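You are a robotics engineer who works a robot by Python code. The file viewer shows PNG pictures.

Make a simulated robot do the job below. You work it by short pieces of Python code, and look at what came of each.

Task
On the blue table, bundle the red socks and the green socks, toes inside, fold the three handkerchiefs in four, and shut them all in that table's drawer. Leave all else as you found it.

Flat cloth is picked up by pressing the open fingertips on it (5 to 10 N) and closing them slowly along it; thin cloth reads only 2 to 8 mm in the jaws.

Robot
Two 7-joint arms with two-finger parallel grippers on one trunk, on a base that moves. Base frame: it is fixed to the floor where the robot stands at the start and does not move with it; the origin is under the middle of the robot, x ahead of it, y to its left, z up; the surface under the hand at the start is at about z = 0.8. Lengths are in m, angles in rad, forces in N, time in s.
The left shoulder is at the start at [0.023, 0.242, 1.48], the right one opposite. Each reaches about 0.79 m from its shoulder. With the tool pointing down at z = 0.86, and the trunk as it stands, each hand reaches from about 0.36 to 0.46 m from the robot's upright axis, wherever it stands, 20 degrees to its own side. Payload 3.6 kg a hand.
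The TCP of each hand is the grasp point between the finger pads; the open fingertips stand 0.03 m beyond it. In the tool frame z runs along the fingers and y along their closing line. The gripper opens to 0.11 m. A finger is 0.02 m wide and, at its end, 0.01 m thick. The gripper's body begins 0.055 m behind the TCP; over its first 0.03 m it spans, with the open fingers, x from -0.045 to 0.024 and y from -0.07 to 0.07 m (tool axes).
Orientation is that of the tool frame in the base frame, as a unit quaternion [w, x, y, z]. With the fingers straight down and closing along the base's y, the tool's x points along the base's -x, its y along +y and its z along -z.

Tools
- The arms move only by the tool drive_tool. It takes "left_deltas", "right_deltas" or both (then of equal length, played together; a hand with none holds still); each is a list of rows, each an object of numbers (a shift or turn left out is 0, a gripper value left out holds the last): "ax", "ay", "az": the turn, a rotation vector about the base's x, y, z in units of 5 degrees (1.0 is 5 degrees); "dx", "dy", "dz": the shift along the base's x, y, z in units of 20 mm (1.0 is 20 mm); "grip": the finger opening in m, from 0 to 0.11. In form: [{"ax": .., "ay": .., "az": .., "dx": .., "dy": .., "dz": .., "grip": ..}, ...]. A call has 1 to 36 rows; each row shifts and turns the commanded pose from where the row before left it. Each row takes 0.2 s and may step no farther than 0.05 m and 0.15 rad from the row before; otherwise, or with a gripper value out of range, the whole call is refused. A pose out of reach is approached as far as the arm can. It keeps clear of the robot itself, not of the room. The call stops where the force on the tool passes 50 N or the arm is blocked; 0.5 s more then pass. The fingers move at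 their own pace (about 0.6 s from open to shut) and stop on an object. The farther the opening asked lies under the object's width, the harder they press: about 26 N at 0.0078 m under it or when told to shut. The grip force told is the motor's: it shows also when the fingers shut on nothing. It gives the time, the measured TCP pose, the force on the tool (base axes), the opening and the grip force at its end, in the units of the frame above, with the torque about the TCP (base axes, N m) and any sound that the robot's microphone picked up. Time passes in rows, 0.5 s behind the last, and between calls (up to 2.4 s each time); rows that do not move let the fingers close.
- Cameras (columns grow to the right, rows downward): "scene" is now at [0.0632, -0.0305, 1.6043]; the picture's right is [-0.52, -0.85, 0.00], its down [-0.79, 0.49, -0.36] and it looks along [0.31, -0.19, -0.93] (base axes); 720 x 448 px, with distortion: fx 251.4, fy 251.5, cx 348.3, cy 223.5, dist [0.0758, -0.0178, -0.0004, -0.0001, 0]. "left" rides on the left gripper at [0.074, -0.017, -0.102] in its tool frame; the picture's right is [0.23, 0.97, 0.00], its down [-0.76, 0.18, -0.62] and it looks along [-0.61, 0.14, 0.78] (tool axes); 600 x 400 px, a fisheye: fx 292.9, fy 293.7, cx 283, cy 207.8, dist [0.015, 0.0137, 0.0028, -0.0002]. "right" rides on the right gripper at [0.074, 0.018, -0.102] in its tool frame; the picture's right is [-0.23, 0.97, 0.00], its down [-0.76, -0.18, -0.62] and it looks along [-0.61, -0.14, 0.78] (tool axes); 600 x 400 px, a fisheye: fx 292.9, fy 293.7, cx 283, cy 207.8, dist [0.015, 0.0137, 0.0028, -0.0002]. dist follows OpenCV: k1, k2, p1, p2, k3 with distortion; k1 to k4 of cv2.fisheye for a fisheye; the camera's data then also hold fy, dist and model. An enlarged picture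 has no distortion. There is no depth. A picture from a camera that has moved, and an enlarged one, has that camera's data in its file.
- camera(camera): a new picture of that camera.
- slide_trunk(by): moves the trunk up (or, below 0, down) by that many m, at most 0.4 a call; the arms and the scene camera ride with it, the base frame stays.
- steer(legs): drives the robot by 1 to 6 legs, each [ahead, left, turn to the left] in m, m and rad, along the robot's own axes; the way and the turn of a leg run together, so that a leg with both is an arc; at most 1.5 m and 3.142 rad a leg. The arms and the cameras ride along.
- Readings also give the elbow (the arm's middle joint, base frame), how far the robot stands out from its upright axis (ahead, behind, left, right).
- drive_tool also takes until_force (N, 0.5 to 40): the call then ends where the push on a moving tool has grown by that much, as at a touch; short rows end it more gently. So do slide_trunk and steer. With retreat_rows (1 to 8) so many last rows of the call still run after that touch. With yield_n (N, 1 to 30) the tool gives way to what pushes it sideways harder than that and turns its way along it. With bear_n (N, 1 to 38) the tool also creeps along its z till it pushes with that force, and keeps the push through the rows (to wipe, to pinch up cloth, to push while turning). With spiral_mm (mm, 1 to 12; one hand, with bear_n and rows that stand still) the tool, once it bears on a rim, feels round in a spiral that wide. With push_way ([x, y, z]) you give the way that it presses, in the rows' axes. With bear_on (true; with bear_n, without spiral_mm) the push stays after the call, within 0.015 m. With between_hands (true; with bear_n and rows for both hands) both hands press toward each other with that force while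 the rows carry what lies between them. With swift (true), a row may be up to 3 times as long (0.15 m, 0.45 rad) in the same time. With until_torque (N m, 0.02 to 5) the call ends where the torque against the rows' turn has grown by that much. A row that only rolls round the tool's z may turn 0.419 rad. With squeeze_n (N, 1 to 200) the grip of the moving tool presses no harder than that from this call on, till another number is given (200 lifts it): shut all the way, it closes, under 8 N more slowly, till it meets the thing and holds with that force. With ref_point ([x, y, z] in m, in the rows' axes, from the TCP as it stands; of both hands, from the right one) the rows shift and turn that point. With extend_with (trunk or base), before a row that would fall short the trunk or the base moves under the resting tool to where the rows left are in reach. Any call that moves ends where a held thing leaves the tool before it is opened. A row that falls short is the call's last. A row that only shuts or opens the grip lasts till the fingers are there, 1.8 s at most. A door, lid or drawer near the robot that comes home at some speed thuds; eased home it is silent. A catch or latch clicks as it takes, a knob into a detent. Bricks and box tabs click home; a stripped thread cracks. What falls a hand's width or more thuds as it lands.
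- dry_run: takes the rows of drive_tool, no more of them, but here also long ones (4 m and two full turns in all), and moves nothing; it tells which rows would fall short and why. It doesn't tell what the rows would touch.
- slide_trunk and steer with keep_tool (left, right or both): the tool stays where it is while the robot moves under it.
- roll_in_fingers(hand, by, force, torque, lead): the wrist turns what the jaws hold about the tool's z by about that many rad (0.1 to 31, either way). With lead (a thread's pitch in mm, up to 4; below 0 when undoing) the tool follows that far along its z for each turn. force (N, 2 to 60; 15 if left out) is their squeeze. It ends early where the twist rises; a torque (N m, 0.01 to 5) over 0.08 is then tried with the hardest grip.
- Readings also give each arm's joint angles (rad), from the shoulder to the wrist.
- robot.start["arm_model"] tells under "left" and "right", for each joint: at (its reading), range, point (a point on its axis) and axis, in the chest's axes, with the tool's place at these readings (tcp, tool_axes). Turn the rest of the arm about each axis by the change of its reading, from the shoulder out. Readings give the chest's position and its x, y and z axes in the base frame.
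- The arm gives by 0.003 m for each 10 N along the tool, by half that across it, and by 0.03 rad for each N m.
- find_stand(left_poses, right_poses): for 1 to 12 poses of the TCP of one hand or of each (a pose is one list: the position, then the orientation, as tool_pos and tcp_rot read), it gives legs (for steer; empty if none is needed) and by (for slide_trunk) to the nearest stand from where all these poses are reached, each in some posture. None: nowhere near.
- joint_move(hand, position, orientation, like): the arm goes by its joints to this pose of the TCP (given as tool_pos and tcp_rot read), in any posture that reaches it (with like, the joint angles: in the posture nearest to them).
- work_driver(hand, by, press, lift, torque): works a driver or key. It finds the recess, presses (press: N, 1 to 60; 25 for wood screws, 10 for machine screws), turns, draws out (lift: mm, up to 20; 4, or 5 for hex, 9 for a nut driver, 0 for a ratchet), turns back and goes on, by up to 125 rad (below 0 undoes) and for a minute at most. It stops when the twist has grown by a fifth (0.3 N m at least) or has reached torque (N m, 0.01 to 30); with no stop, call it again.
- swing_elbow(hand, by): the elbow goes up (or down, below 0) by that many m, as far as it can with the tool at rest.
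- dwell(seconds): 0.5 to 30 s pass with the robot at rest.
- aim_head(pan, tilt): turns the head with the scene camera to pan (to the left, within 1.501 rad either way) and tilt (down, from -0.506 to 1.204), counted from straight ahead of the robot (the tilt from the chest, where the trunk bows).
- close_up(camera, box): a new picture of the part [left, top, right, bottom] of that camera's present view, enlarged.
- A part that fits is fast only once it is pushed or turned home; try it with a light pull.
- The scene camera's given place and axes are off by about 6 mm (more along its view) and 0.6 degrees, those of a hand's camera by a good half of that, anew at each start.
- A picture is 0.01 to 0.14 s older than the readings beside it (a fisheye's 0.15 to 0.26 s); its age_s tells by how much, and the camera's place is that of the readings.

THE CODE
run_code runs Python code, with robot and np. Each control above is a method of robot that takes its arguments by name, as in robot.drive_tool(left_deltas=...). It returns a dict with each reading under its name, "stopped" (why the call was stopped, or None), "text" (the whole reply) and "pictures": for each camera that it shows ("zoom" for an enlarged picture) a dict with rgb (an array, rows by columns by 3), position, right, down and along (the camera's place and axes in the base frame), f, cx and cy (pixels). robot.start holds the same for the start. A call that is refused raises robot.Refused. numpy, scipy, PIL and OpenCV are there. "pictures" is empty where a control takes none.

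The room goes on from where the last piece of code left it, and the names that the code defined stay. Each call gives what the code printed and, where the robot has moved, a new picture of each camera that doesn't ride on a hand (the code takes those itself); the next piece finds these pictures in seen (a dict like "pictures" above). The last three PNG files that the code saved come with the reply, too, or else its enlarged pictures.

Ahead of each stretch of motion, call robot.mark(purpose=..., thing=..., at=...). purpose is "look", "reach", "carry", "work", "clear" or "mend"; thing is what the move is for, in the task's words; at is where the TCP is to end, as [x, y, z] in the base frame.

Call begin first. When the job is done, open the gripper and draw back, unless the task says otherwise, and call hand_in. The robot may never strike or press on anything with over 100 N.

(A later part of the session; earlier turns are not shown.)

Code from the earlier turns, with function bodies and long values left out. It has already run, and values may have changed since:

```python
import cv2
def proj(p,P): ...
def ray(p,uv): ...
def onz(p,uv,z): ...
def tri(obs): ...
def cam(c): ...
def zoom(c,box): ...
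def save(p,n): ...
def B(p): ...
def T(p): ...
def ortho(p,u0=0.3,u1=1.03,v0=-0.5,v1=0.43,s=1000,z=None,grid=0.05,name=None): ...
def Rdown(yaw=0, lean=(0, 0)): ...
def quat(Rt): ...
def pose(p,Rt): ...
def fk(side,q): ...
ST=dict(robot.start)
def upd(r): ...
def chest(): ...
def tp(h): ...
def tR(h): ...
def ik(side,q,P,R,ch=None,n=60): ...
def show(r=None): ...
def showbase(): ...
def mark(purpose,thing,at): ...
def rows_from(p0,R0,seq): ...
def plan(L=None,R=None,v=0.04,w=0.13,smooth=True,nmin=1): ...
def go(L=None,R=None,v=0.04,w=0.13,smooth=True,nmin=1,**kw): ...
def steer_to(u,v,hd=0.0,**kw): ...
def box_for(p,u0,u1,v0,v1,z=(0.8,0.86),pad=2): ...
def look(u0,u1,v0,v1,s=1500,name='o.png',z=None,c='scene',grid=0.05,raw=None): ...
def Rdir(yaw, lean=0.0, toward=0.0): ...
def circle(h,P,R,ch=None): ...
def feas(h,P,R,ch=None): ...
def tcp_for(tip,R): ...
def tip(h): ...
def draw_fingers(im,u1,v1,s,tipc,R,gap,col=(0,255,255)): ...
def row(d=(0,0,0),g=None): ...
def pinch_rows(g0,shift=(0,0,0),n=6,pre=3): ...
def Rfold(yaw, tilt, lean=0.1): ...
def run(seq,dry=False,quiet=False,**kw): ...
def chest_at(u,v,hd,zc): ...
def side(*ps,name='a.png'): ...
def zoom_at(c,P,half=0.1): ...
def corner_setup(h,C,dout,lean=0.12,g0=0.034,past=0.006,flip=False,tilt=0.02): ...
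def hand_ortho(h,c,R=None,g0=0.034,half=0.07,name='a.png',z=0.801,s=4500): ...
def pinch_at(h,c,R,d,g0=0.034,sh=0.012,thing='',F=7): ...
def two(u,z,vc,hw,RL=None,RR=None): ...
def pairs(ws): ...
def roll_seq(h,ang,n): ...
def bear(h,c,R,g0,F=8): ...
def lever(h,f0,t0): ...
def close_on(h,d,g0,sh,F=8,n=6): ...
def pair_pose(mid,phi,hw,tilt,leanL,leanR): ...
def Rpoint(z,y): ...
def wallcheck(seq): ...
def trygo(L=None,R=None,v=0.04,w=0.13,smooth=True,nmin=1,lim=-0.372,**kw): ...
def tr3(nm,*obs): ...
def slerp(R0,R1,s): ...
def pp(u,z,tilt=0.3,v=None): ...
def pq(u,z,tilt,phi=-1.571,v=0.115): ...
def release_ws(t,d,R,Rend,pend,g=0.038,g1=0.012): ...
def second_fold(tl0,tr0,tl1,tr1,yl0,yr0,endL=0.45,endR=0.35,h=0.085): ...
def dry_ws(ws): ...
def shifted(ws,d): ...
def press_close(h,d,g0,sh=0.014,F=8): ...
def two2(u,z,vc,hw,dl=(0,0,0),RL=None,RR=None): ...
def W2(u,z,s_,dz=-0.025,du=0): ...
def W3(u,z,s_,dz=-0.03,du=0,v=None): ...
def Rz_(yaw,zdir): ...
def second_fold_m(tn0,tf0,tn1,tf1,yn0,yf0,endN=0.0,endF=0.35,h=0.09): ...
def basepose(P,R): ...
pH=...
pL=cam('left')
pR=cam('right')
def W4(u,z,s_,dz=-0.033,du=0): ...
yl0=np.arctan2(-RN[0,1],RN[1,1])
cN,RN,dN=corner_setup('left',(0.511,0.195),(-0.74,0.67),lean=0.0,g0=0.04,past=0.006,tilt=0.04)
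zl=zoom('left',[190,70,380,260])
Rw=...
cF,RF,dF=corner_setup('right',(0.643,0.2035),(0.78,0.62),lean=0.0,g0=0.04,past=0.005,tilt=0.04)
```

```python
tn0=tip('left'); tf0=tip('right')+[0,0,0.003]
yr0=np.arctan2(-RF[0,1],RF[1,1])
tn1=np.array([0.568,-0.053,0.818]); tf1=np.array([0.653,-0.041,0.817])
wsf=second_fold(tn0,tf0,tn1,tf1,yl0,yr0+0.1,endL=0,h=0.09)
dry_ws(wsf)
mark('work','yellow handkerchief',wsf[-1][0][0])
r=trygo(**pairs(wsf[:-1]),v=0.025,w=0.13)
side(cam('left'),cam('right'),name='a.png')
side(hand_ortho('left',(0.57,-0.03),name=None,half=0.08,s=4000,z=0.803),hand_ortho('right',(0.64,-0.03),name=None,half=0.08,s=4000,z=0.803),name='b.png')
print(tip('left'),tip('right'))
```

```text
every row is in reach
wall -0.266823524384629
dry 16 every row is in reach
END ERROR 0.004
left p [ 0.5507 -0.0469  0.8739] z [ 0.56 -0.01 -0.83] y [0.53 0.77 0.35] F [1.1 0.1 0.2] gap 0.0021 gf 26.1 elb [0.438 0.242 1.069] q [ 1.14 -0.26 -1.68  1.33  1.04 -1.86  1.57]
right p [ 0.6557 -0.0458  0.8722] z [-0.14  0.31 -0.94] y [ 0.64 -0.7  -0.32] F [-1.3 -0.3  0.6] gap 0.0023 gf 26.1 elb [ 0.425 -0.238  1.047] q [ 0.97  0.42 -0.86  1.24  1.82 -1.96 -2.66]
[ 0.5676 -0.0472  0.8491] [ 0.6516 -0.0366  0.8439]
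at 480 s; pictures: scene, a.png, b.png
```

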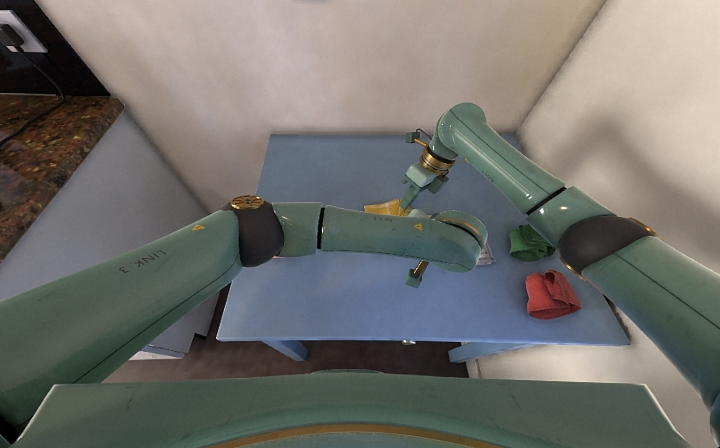

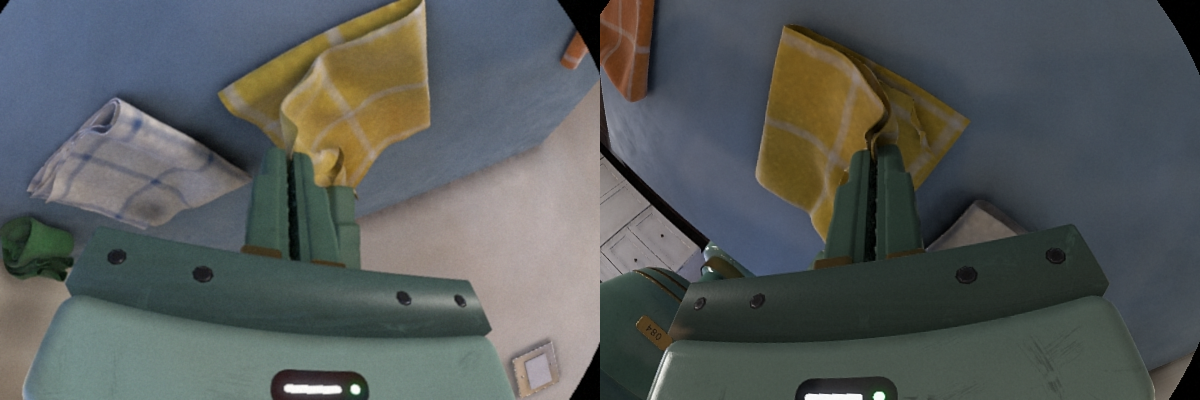

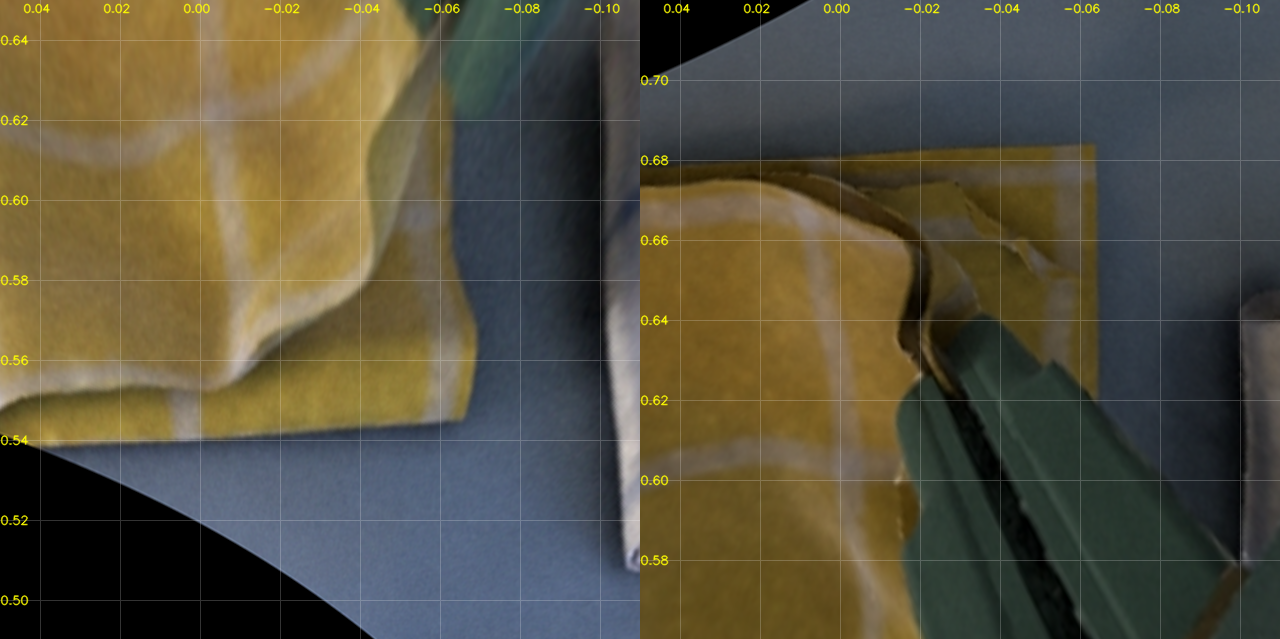

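```python
tn1=np.array([0.567,-0.046,0.817]); tf1=np.array([0.654,-0.044,0.816])
RN1=wsf[-1][0][1]; RF1=wsf[-1][1][1]
mark('work','yellow handkerchief',tcp_for(tn1,RN1))
r=trygo(L=[(tcp_for(tn1,RN1),RN1)],R=[(tcp_for(tf1,RF1),RF1)],v=0.012,quiet=True)
dl=np.array([-0.75,-0.55,0]); dr=np.array([0.8,-0.55,0])
Lw=release_ws(tn1,dl,RN1,Rdir(-0.6,0.4,0),np.array([0.50,0.0,0.92]),g=0.036)
Rw=release_ws(tf1,dr,RF1,Rdown(3.4),np.array([0.68,-0.09,0.92]),g=0.036)
Lw.append((np.array([0.52,0.30,0.97]),Rdir(-0.2,0.3,0))); Rw.append((np.array([0.62,-0.09,0.98]),Rdown(2.2)))
s=plan(Lw,Rw,v=[0.02,0.02,0.012,0.02,0.03,0.04],w=0.14); print(wallcheck(s)); r=run(s,dry=True)
if 'every row' in r['text'] and wallcheck(s)>-0.372:
    mark('clear','yellow handkerchief',Lw[-1][0]); run(s)
    zz=look(0.46,0.74,-0.26,0.39,s=1600,name='b.png',z=0.805)
```

```text
dry 3 every row is in reach
-0.3167257870649628
dry 21 every row is in reach
left p [0.5198 0.299  0.9698] z [ 0.3  -0.   -0.95] y [0.19 0.98 0.06] F [ 0.4 -0.1 -0.3] gap 0.0361 gf 0.0 elb [0.379 0.575 1.116] q [ 1.12  0.88 -1.24  2.35  1.62 -2.04  1.82]
right p [ 0.6205 -0.0905  0.9806] z [ 0.01  0.   -1.  ] y [-0.81 -0.59 -0.01] F [-0.2 -0.1  0.6] gap 0.0361 gf 0.1 elb [ 0.433 -0.311  1.139] q [ 1.31  0.69 -1.22  1.73  2.02 -2.11 -0.52]
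at 486 s; pictures: scene, b.png
```

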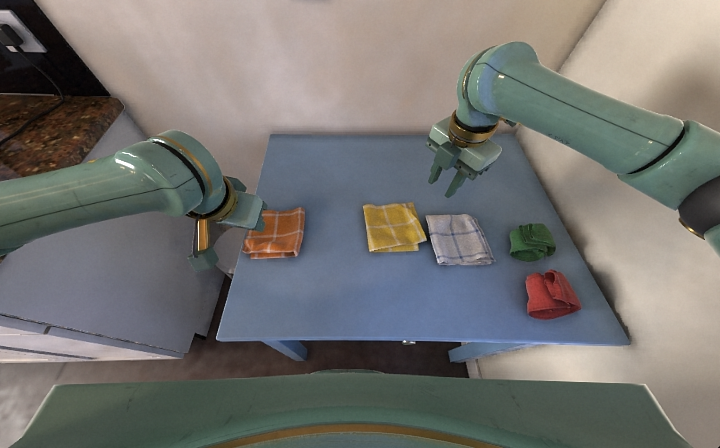

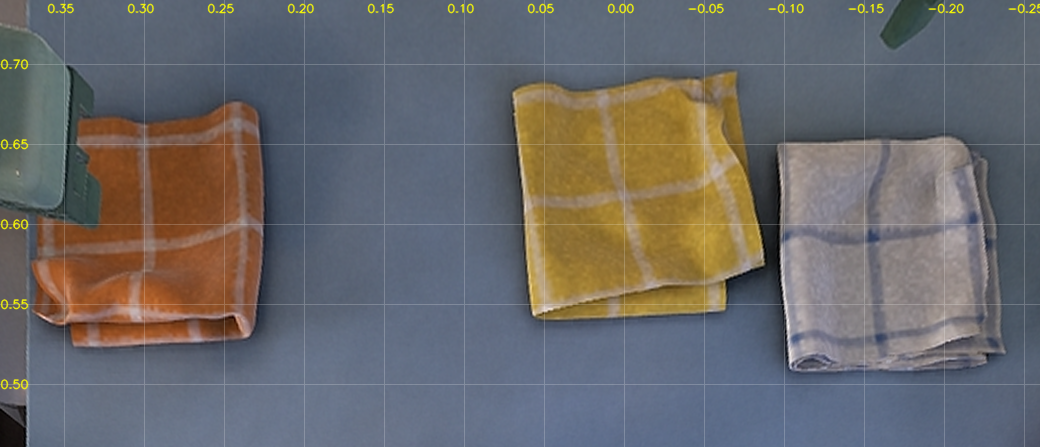

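```python
py=zoom_at('scene',(0.61,-0.01,0.81),0.085); pr=cam('right'); pl_=cam('left')
side(py,zoom_at('right',(0.61,-0.01,0.81),0.11),name='a.png')
side(pl_,pr,name='b.png')
side(zoom_at('scene',(0.59,0.29,0.81),0.085),zoom_at('left',(0.59,0.29,0.81),0.10),name='c.png')
```

```text
at 486 s; pictures: a.png, b.png, c.png
```

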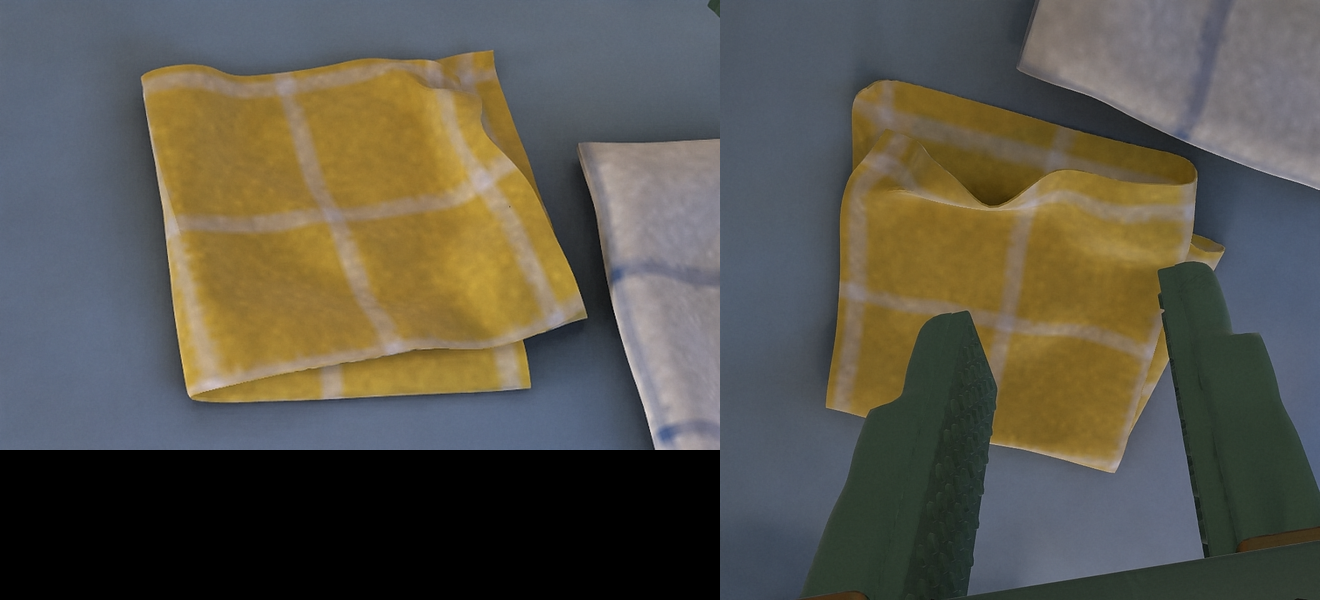

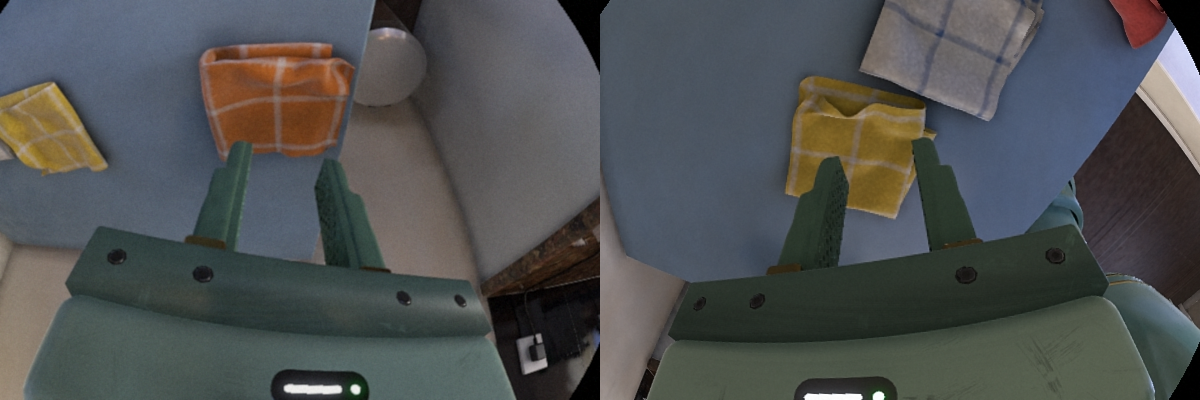

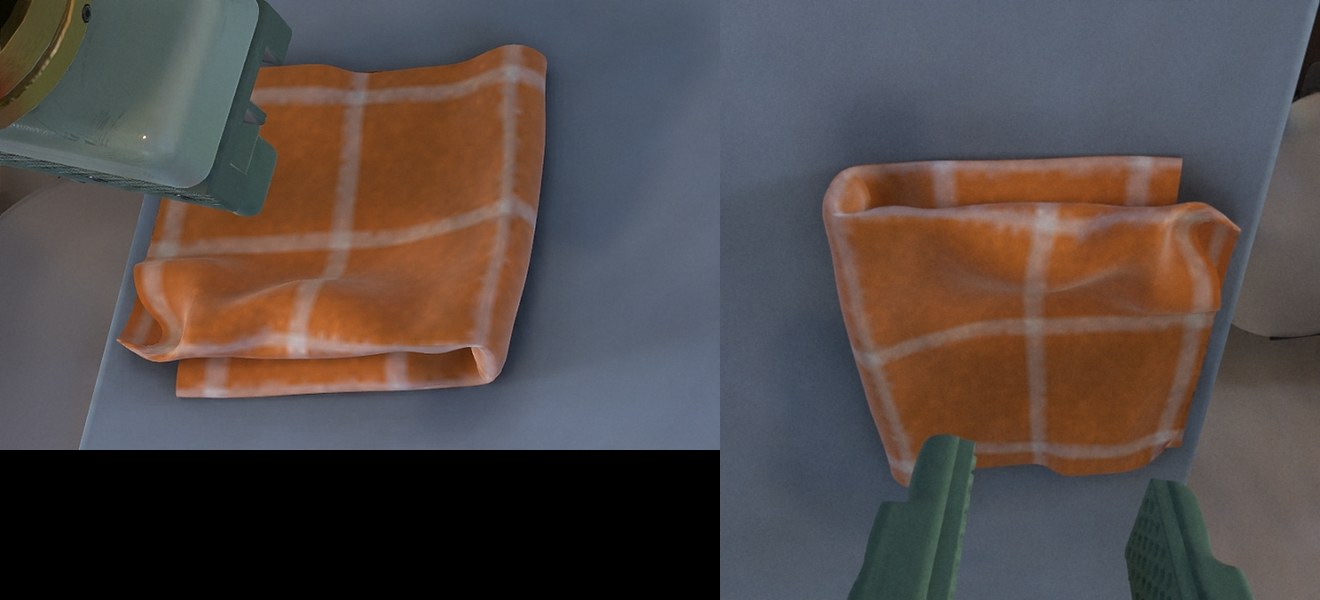

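```python
ims=[]
for p in (pL,pR,pr,pH,cam('scene'),robot.start['pictures'].get('left',pL)):
    ims.append(ortho(p,-1.0,0.6,-0.7,0.9,250,0.0,0.2))
save(np.vstack([np.hstack(ims[:3]),np.hstack(ims[3:])]),'a.png')
pk=zoom_at('scene',(0.36,-0.04,0.70),0.12); save(pk,'b.png')
```

```text
at 486 s; pictures: a.png, b.png
```

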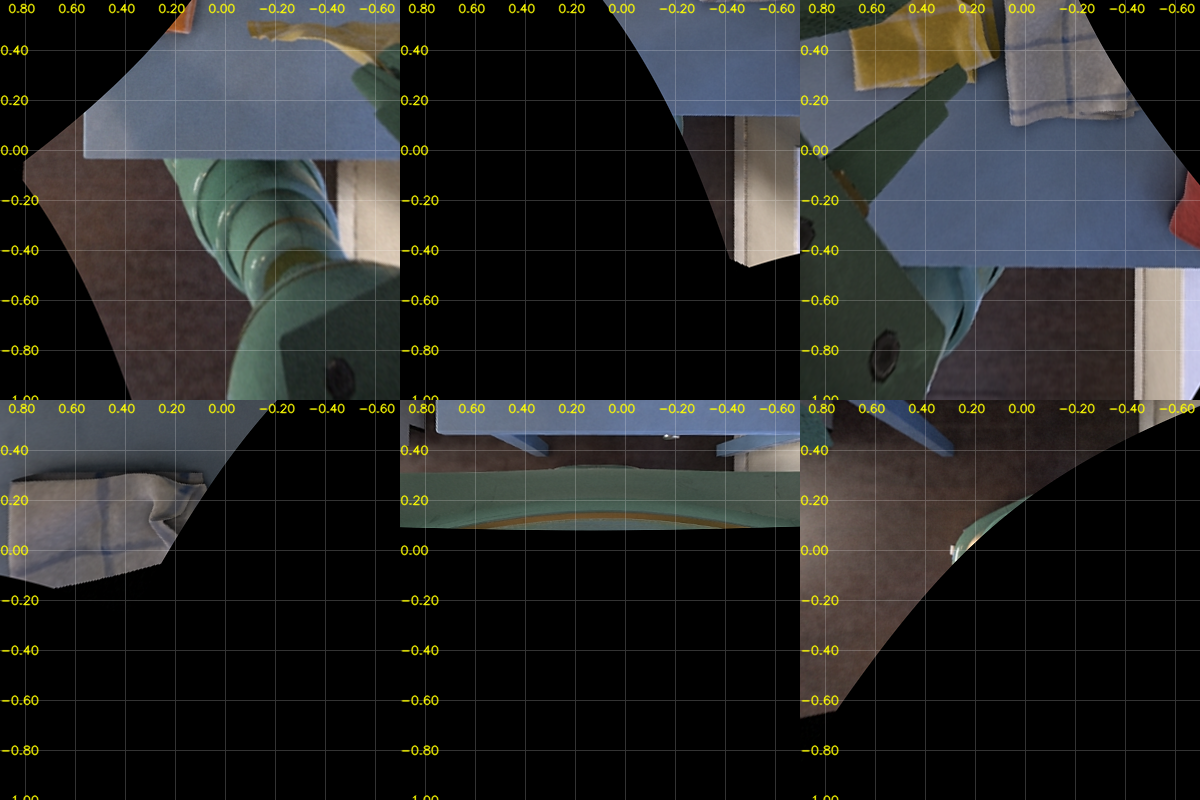

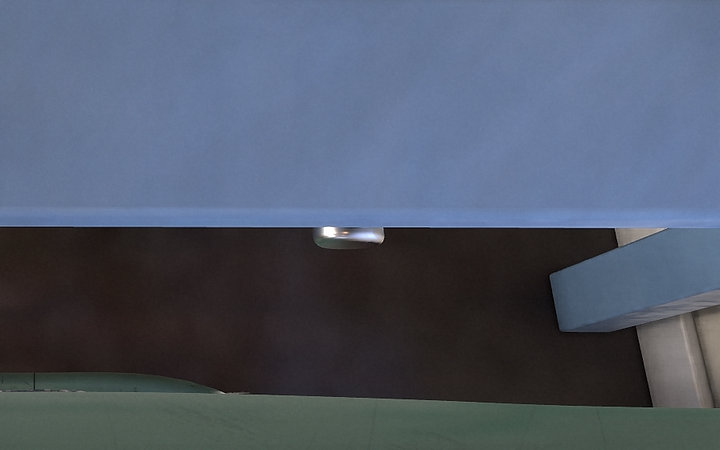

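```python
mark('reach','drawer',[0.30,-0.04,0.70])
steer_to(-0.03,0.155,0.0)
pk2=zoom_at('scene',(0.37,-0.04,0.70),0.25); save(pk2,'b.png'); pk3=zoom_at('scene',(0.36,-0.04,0.70),0.05); save(pk3,'c.png')
side(cam('left'),cam('right'),name='a.png')
```

```text
left p [0.3664 0.3466 0.9697] z [ 0.3   0.   -0.95] y [0.19 0.98 0.06] F [ 0.2 -0.2 -0.5] gap 0.0361 gf 0.1 elb [0.225 0.621 1.116] q [ 1.12  0.88 -1.24  2.35  1.62 -2.04  1.82]
right p [ 0.4688 -0.0423  0.9808] z [ 0.01  0.   -1.  ] y [-0.8  -0.6  -0.01] F [-0.3 -0.1  0.2] gap 0.0361 gf 0.1 elb [ 0.282 -0.263  1.139] q [ 1.31  0.69 -1.22  1.73  2.02 -2.11 -0.52]
base [-0.0226  0.1559] hd 0.002 out [0.55, 0.32, 0.54, 0.49] chest [0.018  0.155  1.2269] bow [ 0.9934  0.0047 -0.1144] [-0.34, 0.423] [0.002, 0.998]
at 488 s; pictures: scene, b.png, c.png, a.png
```

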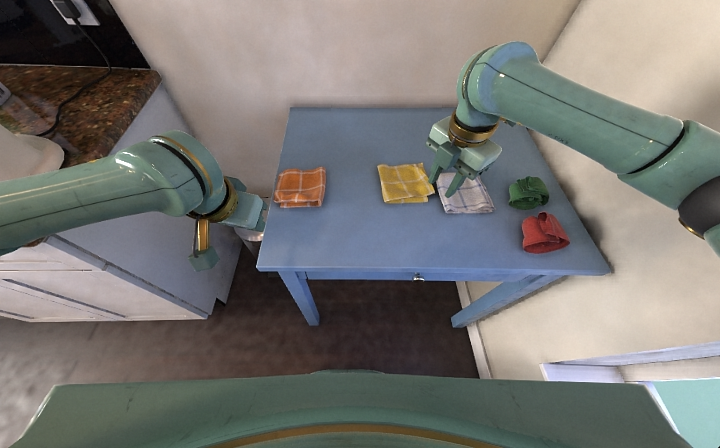

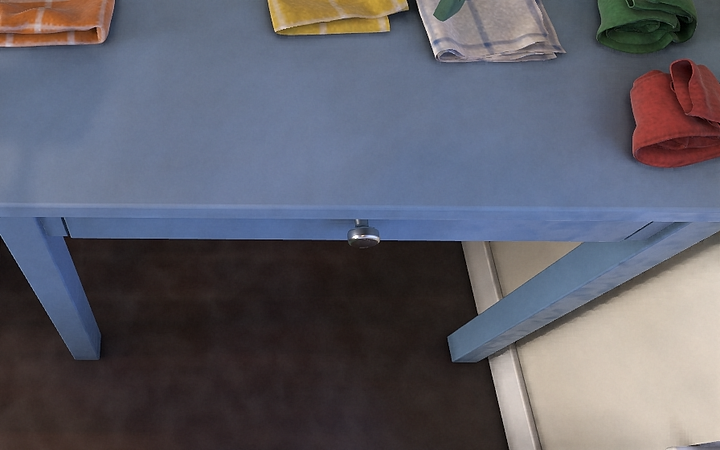

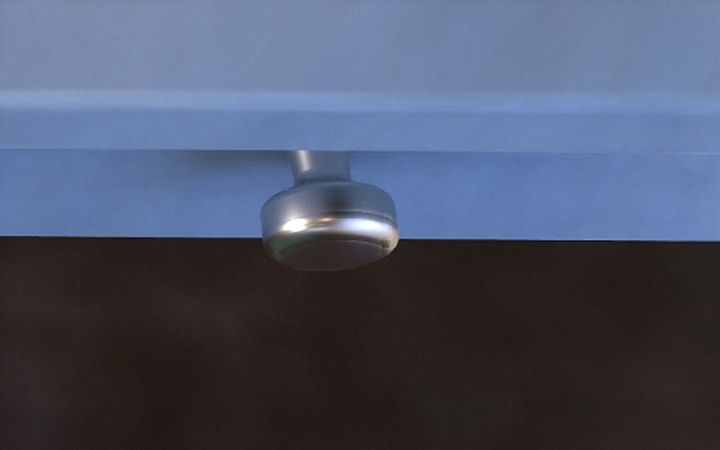

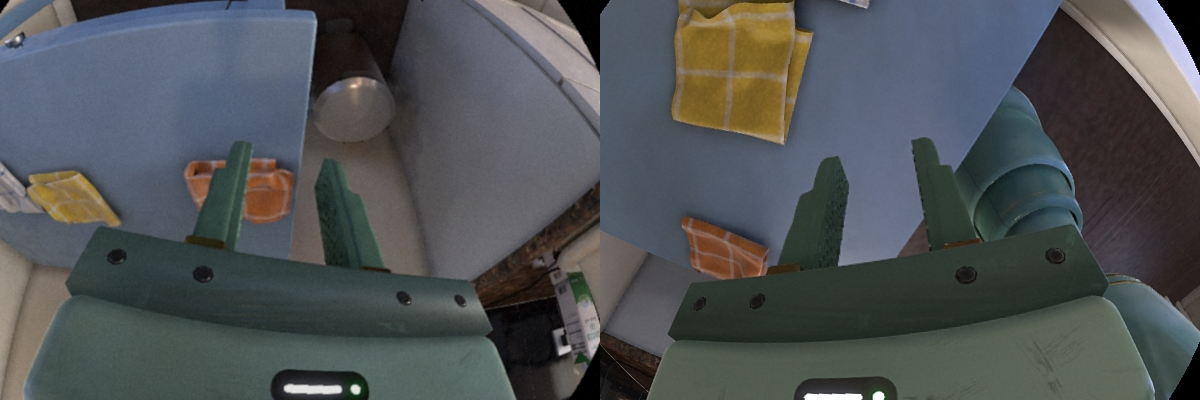

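```python
zk=zoom('left',[0,15,50,65]); pR2=cam('right'); pL2=cam('left')
side(zk,zoom('right',[330,60,560,290]),name='a.png')
K=tr3('knob face',(pk,(349,241)),(pk3,(330,250)))
def onu(p,uv,u):
    o=T(p['position']); d=T(onz(p,uv,0.5)[0])-o; return o+d*(u-o[0])/d[0]
for u in (0.37,0.38,0.39):
    print(u,'bottom L',onu(pk2,(69,238),u),'R',onu(pk2,(624,240),u),'stem',onu(pk3,(320,150),u))
print('table edge',T(onz(pk3,(330,95),0.8)),onu(pk3,(330,150),0.343))
```

```text
knob face [ 0.3553 -0.0339  0.696 ] [[-0.8, -0.2], [1.5, 0.3]]
0.37 bottom L [0.37   0.274  0.6654] R [ 0.37   -0.3196  0.6691] stem [ 0.37   -0.0268  0.7236]
0.38 bottom L [0.38   0.2786 0.6383] R [ 0.38   -0.3381  0.6421] stem [ 0.38   -0.0339  0.6988]
0.39 bottom L [0.39   0.2832 0.6111] R [ 0.39   -0.3566  0.6151] stem [ 0.39   -0.041   0.6739]
table edge [[ 0.3516 -0.0089  0.8   ]] [ 0.343  -0.0098  0.7908]
at 488 s; pictures: a.png
```

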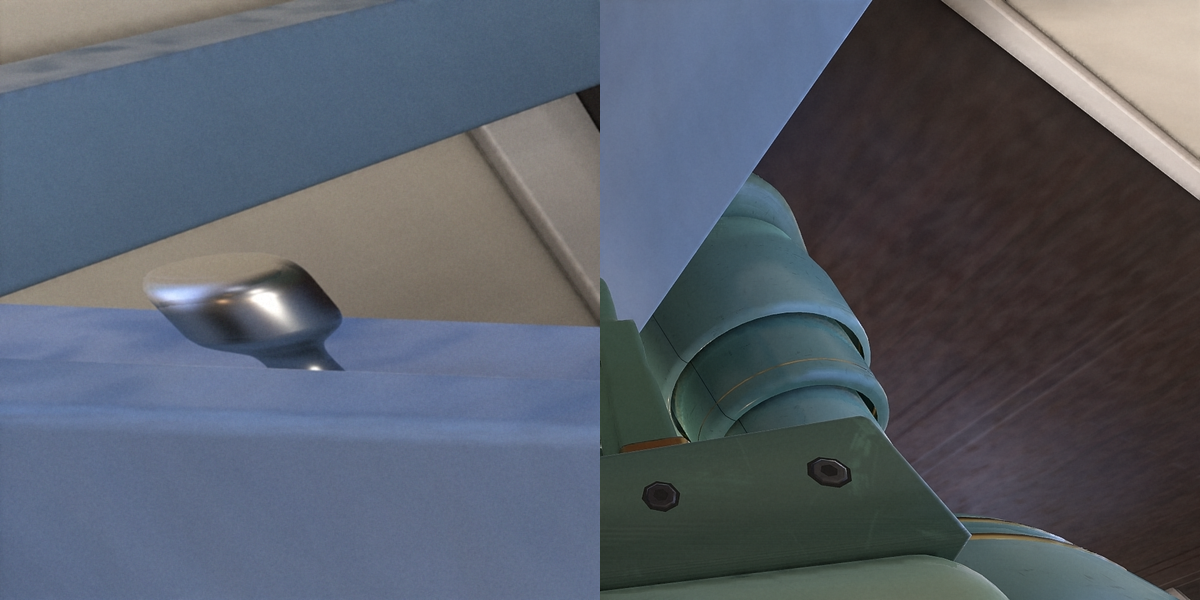

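```python
zt=zoom('right',[330,60,560,290]); im=zt['rgb'].copy()
bu,bv=-0.0226,0.1559
for z,r_ in ((0.3,0.2),(0.5,0.15),(0.6,0.15),(0.7,0.15),(0.8,0.15),(0.9,0.15),(1.0,0.15)):
    pts=np.array([proj(zt,B([bu+r_*np.cos(a),bv+r_*np.sin(a),z])) for a in np.linspace(-2.6,1.2,40)]).astype(np.int32)
    cv2.polylines(im,[pts],False,(255,255,0),1); cv2.putText(im,str(z),tuple(int(x) for x in pts[8]),0,0.5,(255,0,0),1)
save(im,'a.png')
K2=tr3('knob face',(pk,(349,241)),(pk3,(330,250)),(zk,(218,268)))
print('dia',137/pk3['f']*np.linalg.norm(B(K)-pk3['position']))
```

```text
knob face [ 0.3514 -0.0312  0.7075] [[-0.6, 5.5], [3.8, -0.8], [10.9, 11.0]]
dia 0.03542777746198906
at 488 s; pictures: a.png
```

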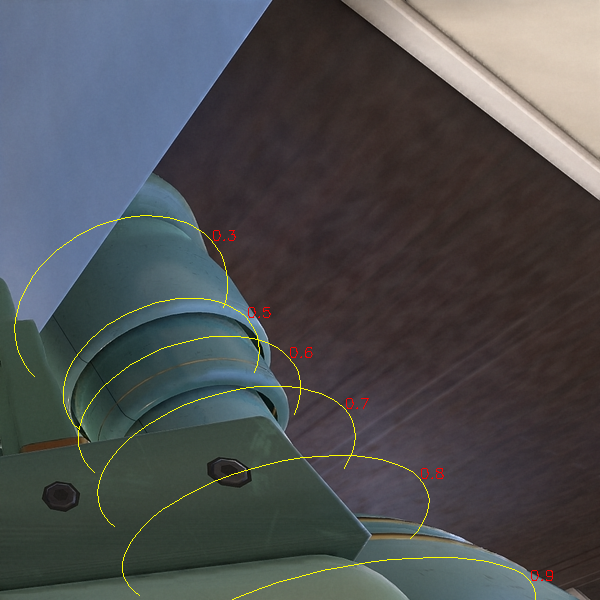

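```python
Kc=np.array([0.362,-0.039,0.699])
def Rk(p): return Rdir(0,np.pi/2-p,0)
for p in (0.6,0.75):
    R=Rk(p); tg=Kc-R[:,2]*0.018
    seq=[(np.array([0.36,-0.05,0.95]),Rdown(1.1)),(np.array([0.27,-0.045,0.85]),Rdir(0.2,0.5,0)),(tg-R[:,2]*0.05,R),(tg,R),(tg-[0.11,0,0],R),(tg-[0.22,0,0],R)]
    s={'right':[(a,b,None) for a,b in seq]}
    print(p,robot.dry_run(right_deltas=rows_from(tp('right'),tR('right'),s['right']))['text'][:400],wallcheck(s))
    for a,b in seq[3:]: print(feas('right',a,b))
```

```text
0.6 every row is in reach -0.3295487025070826
r d=0.438 worst=-0.266 err=0.000 elb=[-0.05 -0.15  0.93] q=[-0.26  0.26 -0.41  1.71 -0.64 -0.58  1.22]
r d=0.413 worst=-0.278 err=0.000 elb=[-0.11 -0.19  0.97] q=[-0.5   0.4  -0.55  1.83 -1.02 -0.7   1.7 ]
r d=0.417 worst=-0.277 err=0.000 elb=[-0.13 -0.24  1.  ] q=[-0.6   0.57 -0.82  1.81 -1.22 -1.03  2.19]
0.75 every row is in reach -0.3295487025070826
r d=0.423 worst=-0.274 err=0.000 elb=[ 0.   -0.21  0.94] q=[-0.1   0.47 -0.66  1.78 -0.28 -0.92  1.35]
r d=0.392 worst=-0.287 err=0.000 elb=[-0.06 -0.24  0.97] q=[-0.33  0.59 -0.78  1.92 -0.56 -0.99  1.67]
r d=0.390 worst=-0.288 err=0.000 elb=[-0.09 -0.26  1.  ] q=[-0.48  0.68 -0.97  1.93 -0.84 -1.15  2.04]
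at 488 s; pictures: scene
```

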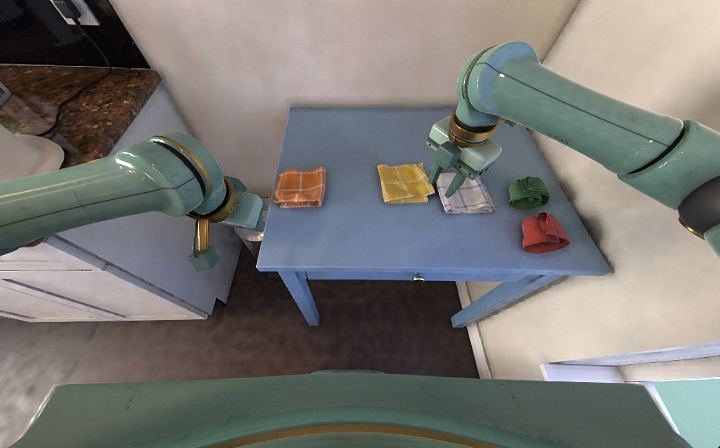

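```python
RK=Rk(0.62); tg=Kc-RK[:,2]*0.018
mark('reach','drawer knob',tg)
r=trygo(R=[(np.array([0.36,-0.05,0.95]),Rdown(1.1),0.06),(np.array([0.265,-0.045,0.85]),Rdir(0.2,0.5,0)),(tg-RK[:,2]*0.075,RK),(tg-RK[:,2]*0.05,RK)],v=[0.04,0.035,0.03,0.02],w=0.14)
pK=cam('right'); zK=zoom_at('right',Kc,0.05); side(pK,zK,name='a.png'); print(proj(zK,B([0.354,-0.039,0.699])))
```

```text
dry 22 every row is in reach
left p [0.3659 0.3468 0.9698] z [ 0.3  -0.   -0.95] y [0.19 0.98 0.06] F [ 0.2 -0.   0.2] gap 0.0361 gf 0.1 elb [0.225 0.621 1.116] q [ 1.12  0.88 -1.24  2.35  1.62 -2.04  1.82]
right p [ 0.306  -0.0388  0.7389] z [ 0.81 -0.   -0.58] y [0. 1. 0.] F [-0.4 -0.2  0.4] gap 0.0603 gf 0.1 elb [ 0.123 -0.286  0.998] q [ 0.48  0.78 -1.66  1.91 -0.25 -1.5   2.34]
[293.0582 317.3773]
at 493 s; pictures: scene, a.png
```

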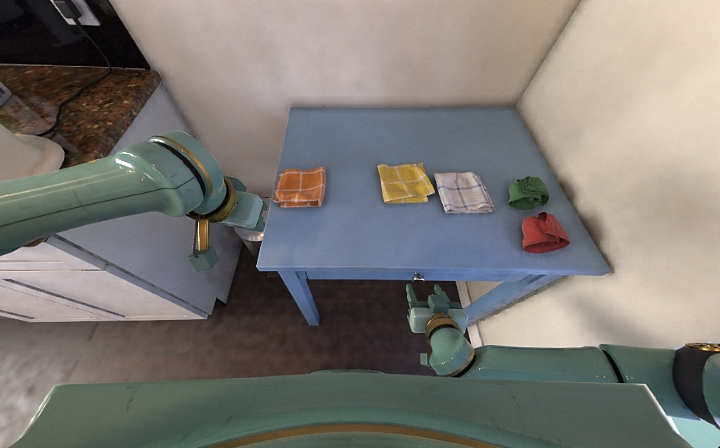

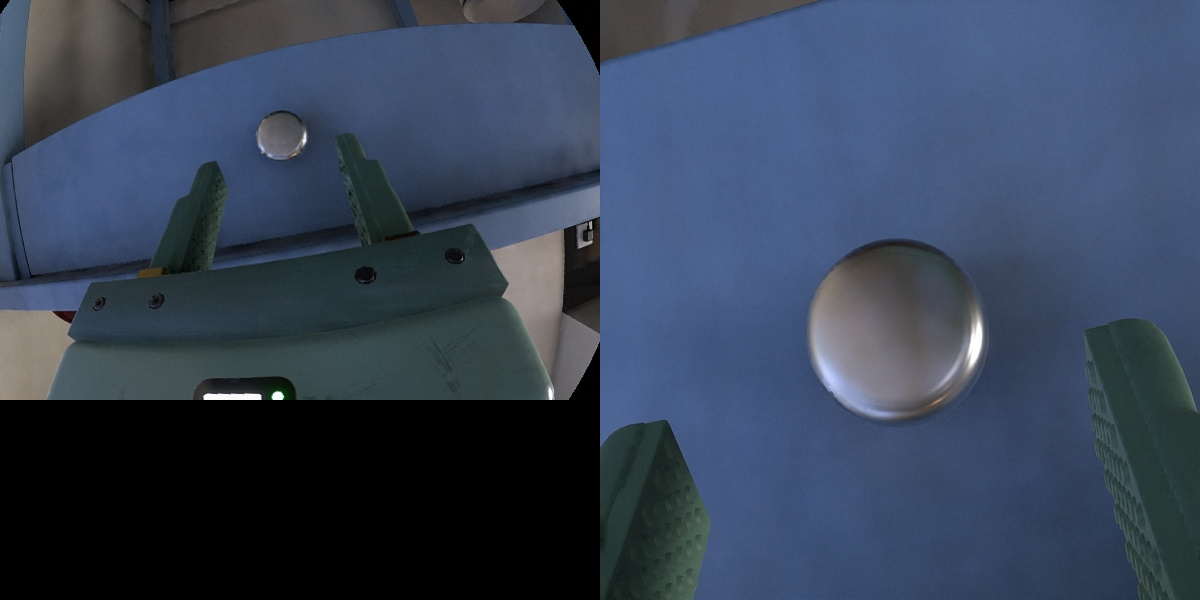

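```python
K3=tr3('knob',(zK,(295,326)),(pk3,(330,250)))
print(onu(zK,(297,330),0.36), 'dia',182/zK['f']*np.linalg.norm(B([0.36,-0.039,0.7])-zK['position']))
for u in (0.378,0.385): print(u,'bottom',onu(pK,(290,48),u),'top',onu(pK,(290,237),u),'right end',onu(pK,(14,158),u),onu(pK,(30,275),u))
```

```text
knob [ 0.3542 -0.0358  0.6997] [[16.7, -8.5], [13.9, -0.5]]
[ 0.36   -0.0394  0.7   ] dia 0.0335153499946018
0.378 bottom [ 0.378  -0.0233  0.6325] top [ 0.378 -0.049  0.766] right end [ 0.378  -0.341   0.6355] [ 0.378  -0.3455  0.7681]
0.385 bottom [ 0.385  -0.0234  0.6288] top [ 0.385 -0.05   0.767] right end [ 0.385  -0.3523  0.6318] [ 0.385  -0.3569  0.7692]
at 493 s; pictures: none, as the robot has not moved
```

```python
Kc=np.array([0.362,-0.0395,0.700]); tg=Kc-RK[:,2]*0.020
mark('reach','drawer knob',tg)
r=trygo(R=[(tg-RK[:,2]*0.012,RK),(tg,RK)],v=[0.02,0.008],quiet=True)
mark('work','drawer',tg-[0.215,0,0])
r=upd(robot.drive_tool(right_deltas=[row(g=0.0)])); show(r)
if 0.027<ST['right_finger_gap']<0.038:
    steps=[0.004,0.008,0.012,0.016]
    r=upd(robot.drive_tool(right_deltas=[row(np.array([-s_,0,0])) for s_ in steps],yield_n=10)); show(r)
side(cam('right'),name='a.png')
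```

```text
dry 4 every row is in reach
left p [0.366  0.3473 0.9697] z [ 0.3  -0.   -0.95] y [0.19 0.98 0.06] F [ 0.3 -0.2 -0.1] gap 0.0361 gf 0.0 elb [0.225 0.621 1.116] q [ 1.12  0.88 -1.24  2.35  1.62 -2.04  1.82]
right p [ 0.3463 -0.0376  0.7113] z [ 0.81  0.01 -0.58] y [-0.01  1.    0.  ] F [-0.8  3.4  0.6] gap 0.0315 gf 25.6 elb [ 0.145 -0.268  0.993] q [ 0.55  0.71 -1.67  1.73 -0.26 -1.35  2.34]
left p [0.367  0.3473 0.9693] z [ 0.3  -0.   -0.95] y [0.19 0.98 0.06] F [ 0.4  0.1 -0.4] gap 0.0361 gf 0.0 elb [0.225 0.621 1.116] q [ 1.12  0.88 -1.24  2.35  1.62 -2.04  1.82]
right p [ 0.3131 -0.0374  0.7114] z [ 0.82  0.01 -0.58] y [-0.01  1.    0.  ] F [11.5  5.6  0.3] gap 0.0315 gf 26.1 elb [ 0.124 -0.273  0.989] q [ 0.47  0.73 -1.66  1.78 -0.31 -1.42  2.37]
at 496 s; pictures: scene, a.png
```

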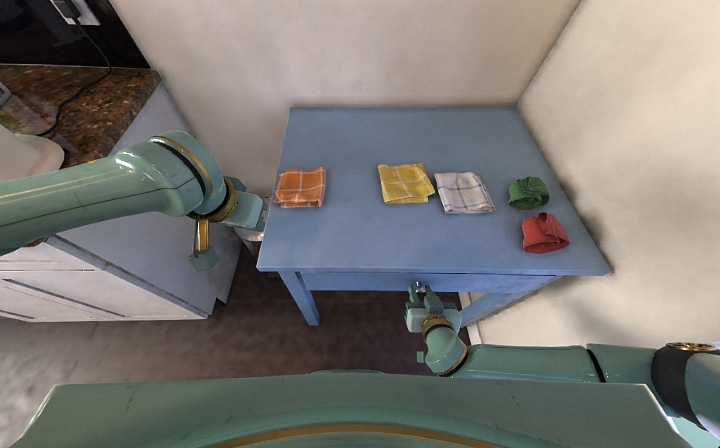

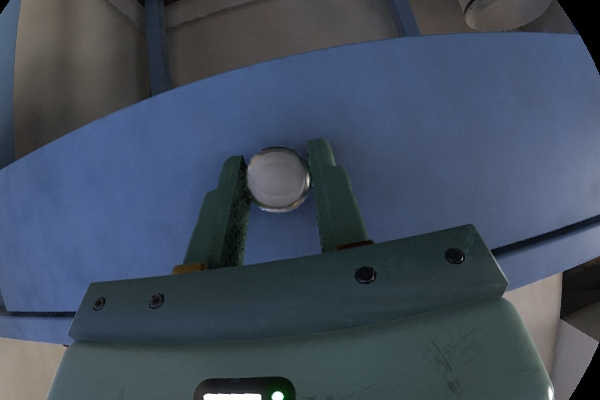

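```python
steps=[0.012,0.018,0.022,0.022,0.022,0.022,0.022,0.018,0.014,0.009,0.005]
r=upd(robot.drive_tool(right_deltas=[row(np.array([-s_,0,0])) for s_ in steps],yield_n=10)); show(r); print(r['text'][-300:])
pD=zoom_at('scene',(0.27,-0.04,0.70),0.28); save(pD,'b.png'); side(cam('left'),cam('right'),name='a.png')
```

```text
left p [0.3671 0.3474 0.9692] z [ 0.3  -0.   -0.95] y [0.19 0.98 0.06] F [ 0.4  0.2 -0.1] gap 0.0361 gf 0.1 elb [0.225 0.621 1.116] q [ 1.12  0.88 -1.24  2.35  1.62 -2.04  1.82]
right p [ 0.1276 -0.0367  0.7114] z [ 0.82  0.01 -0.57] y [-0.    1.    0.01] F [13.2  7.6  0.4] gap 0.0315 gf 25.7 elb [ 0.014 -0.278  0.978] q [ 0.02  0.75 -1.66  1.83 -0.62 -1.7   2.57]
ravel left (down, up): [-0.34, 0.423]
robot x, y, heading: [0.0448, 0.151, -0.431]
stands out: [0.42, 0.32, 0.54, 0.5]
chest position: [0.0821, 0.1337, 1.2273]
chest axes: [[0.9038, -0.4122, -0.1147], [0.4149, 0.9099, -0.0006], [0.1046, -0.047, 0.9934]]
head pan, tilt: [0.002, 0.998]
stops so far: 1
at 499 s; pictures: scene, b.png, a.png
```

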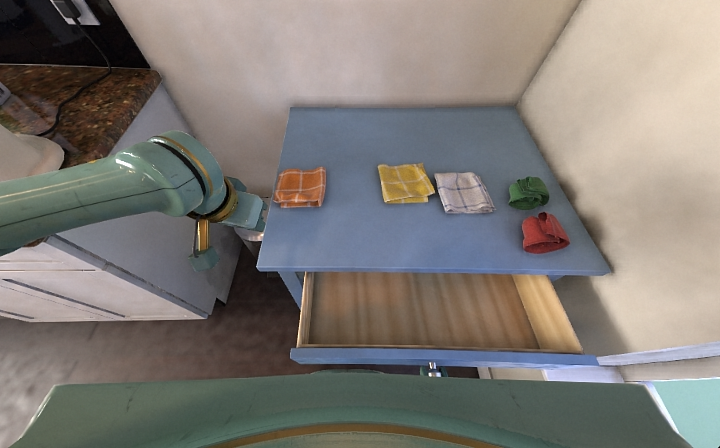

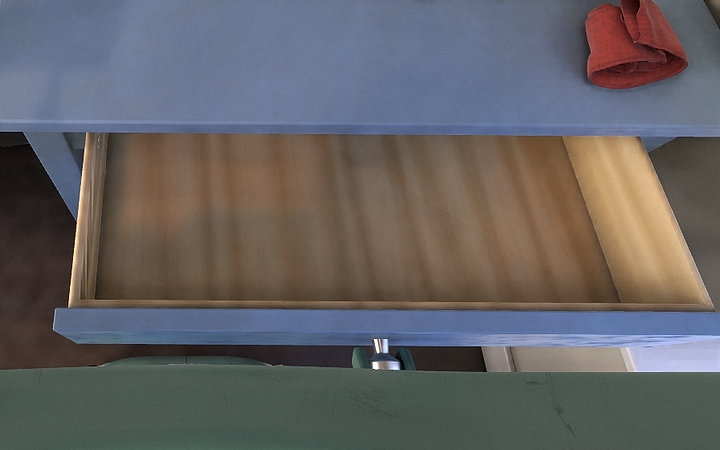

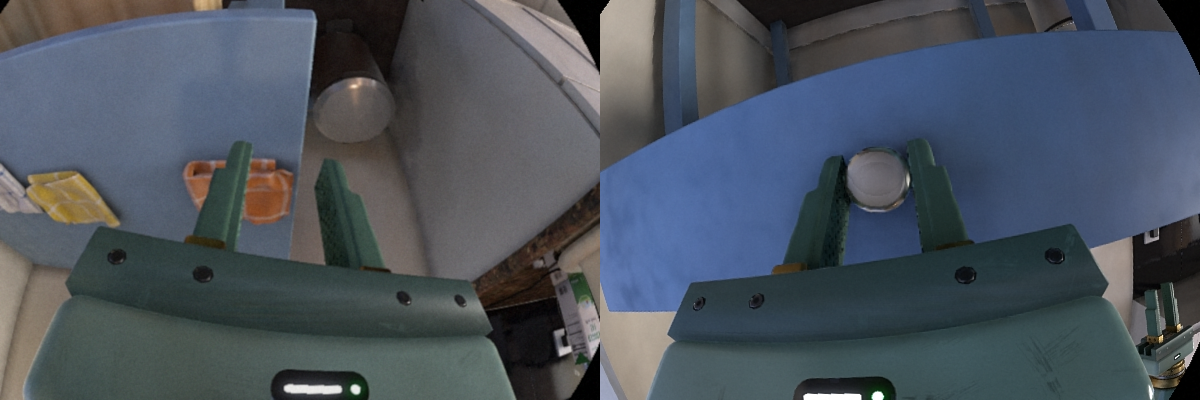

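```python
def onv(p,uv,v):
    o=T(p['position']); d=T(onz(p,uv,0.5)[0])-o; return o+d*(v-o[1])/d[1]
print('front top',[T(onz(pD,uv,0.767))[0] for uv in [(55,310),(718,312),(55,331),(380,334)]])
for z in (0.74,0.75,0.76):
    a=T(onz(pD,(700,303),z))[0]; print(z,'inner corner R',a,'L',T(onz(pD,(80,300),z))[0],'floor',onv(pD,(620,302),a[1]),onv(pD,(562,136),a[1]))
print(T(pD['position']))
print('table edge',T(onz(pD,(300,122),0.8))[0],T(onz(pD,(300,133),0.776))[0])
zz=look(0.36,0.74,-0.42,0.39,s=1400,name='b.png',z=0.805)
side(zoom_at('scene',(0.44,-0.32,0.82),0.06),zoom_at('scene',(0.56,-0.33,0.82),0.06),name='a.png')
```

```text
front top [array([0.1815, 0.2772, 0.767 ]), array([ 0.1835, -0.3251,  0.767 ]), array([0.1645, 0.275 , 0.767 ]), array([ 0.1639, -0.0151,  0.767 ])]
0.74 inner corner R [ 0.1944 -0.3334  0.74  ] L [0.1934 0.2598 0.74  ] floor [ 0.2098 -0.3334  0.6251] [ 0.408  -0.3334  0.6262]
0.75 inner corner R [ 0.1931 -0.3255  0.75  ] L [0.1921 0.2581 0.75  ] floor [ 0.2083 -0.3255  0.637 ] [ 0.4033 -0.3255  0.6381]
0.76 inner corner R [ 0.1918 -0.3177  0.76  ] L [0.1908 0.2565 0.76  ] floor [ 0.2067 -0.3177  0.6488] [ 0.3985 -0.3177  0.6499]
[0.1133 0.1563 1.3632]
table edge [0.3519 0.0434 0.8   ] [0.3497 0.0398 0.776 ]
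at 499 s; pictures: b.png, a.png
```

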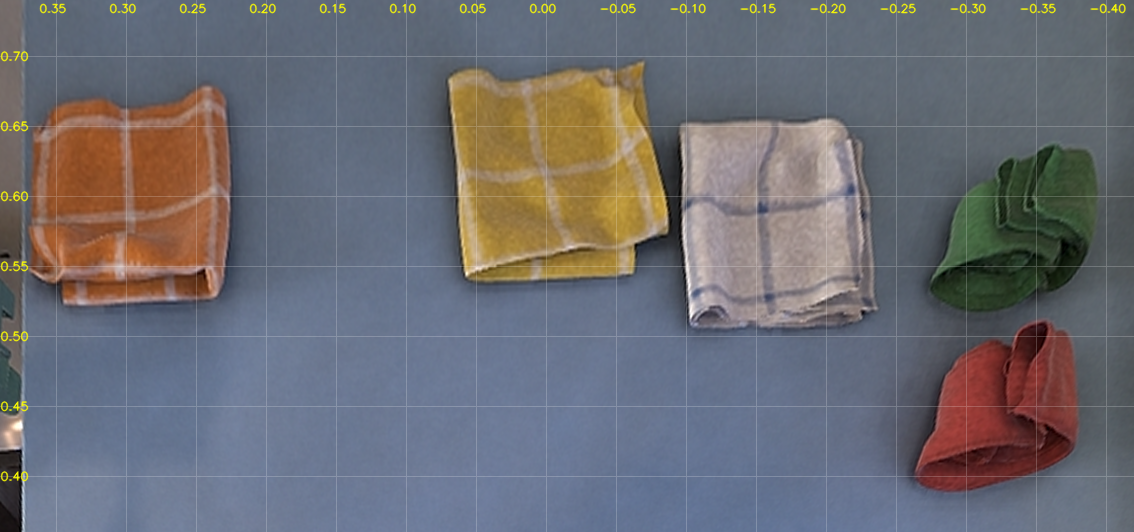

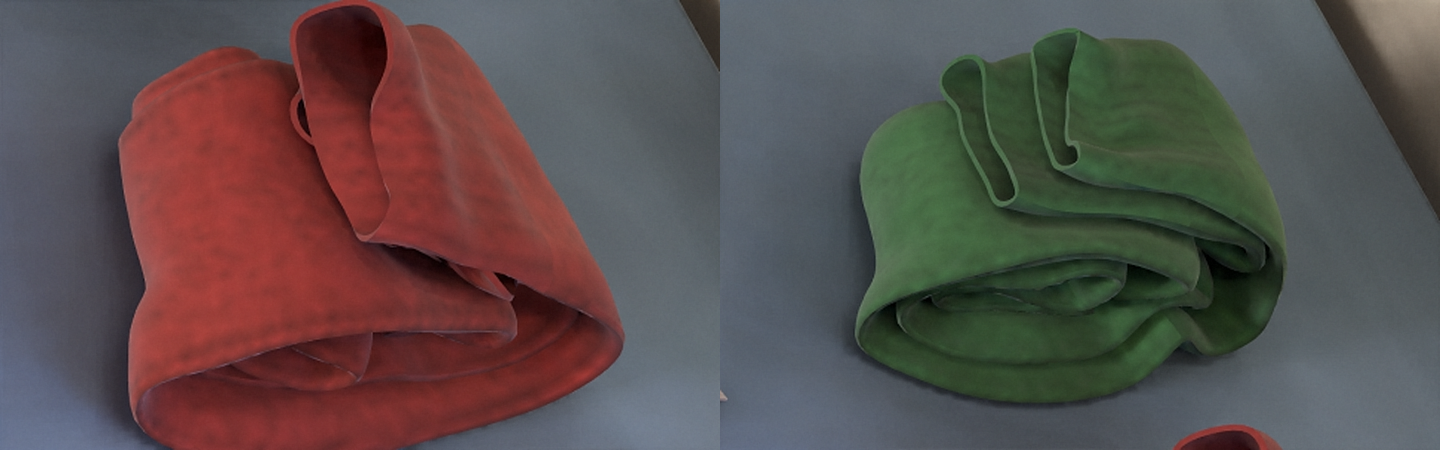

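```python
r=upd(robot.drive_tool(right_deltas=[row(np.array([-s_,0,0])) for s_ in (0.007,0.009,0.006)]+[row(np.array([0.002,0,0]))],yield_n=10)); show(r)
p0=tp('right'); R0=tR('right')
RG=Rdir(0,0.35,0); tG=np.array([0.572,-0.328,0.803])
print(feas('right',tcp_for(tG,RG),RG))
Rw=[(p0,R0,0.06),(p0,R0),(p0+[-0.016,-0.002,0.025],R0),(p0+[-0.012,-0.02,0.11],Rk(0.8)),(np.array([0.20,-0.10,0.885]),Rk(1.0),0.108),(np.array([0.38,-0.23,0.935]),RG),(tcp_for(tG,RG)-RG[:,2]*0.095,RG)]
s=plan(R=Rw,v=[0.02,0.02,0.018,0.03,0.04,0.04,0.035],w=0.13); print(wallcheck(s)); r=run(s,dry=True)
```

```text
left p [0.3671 0.3477 0.9692] z [ 0.3  -0.   -0.95] y [0.19 0.98 0.06] F [ 0.5  0.2 -0.2] gap 0.0361 gf 0.1 elb [0.225 0.621 1.116] q [ 1.12  0.88 -1.24  2.35  1.62 -2.04  1.82]
right p [ 0.1066 -0.0367  0.7112] z [ 0.82  0.01 -0.57] y [-0.    1.    0.01] F [12.3 10.2  0.7] gap 0.0315 gf 25.8 elb [ 0.001 -0.276  0.978] q [-0.03  0.74 -1.66  1.81 -0.66 -1.72  2.6 ]
r d=0.561 worst=-0.312 err=0.000 elb=[ 0.24 -0.31  1.14] q=[ 1.29  0.9  -1.67  0.95  1.82 -0.87  0.29]
-0.39580447186718687
dry 23 right hand would fall short: row 9, 10, 11, 12, 13, 14, 15, 16, 17 (row 9: joint 4 at its end (1 is at the shoulder); short by 0.025 m and 0.035 rad; another posture of the arm reaches the last pose; with extend_with the robot looks for a place from which the
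at 500 s; pictures: scene
```

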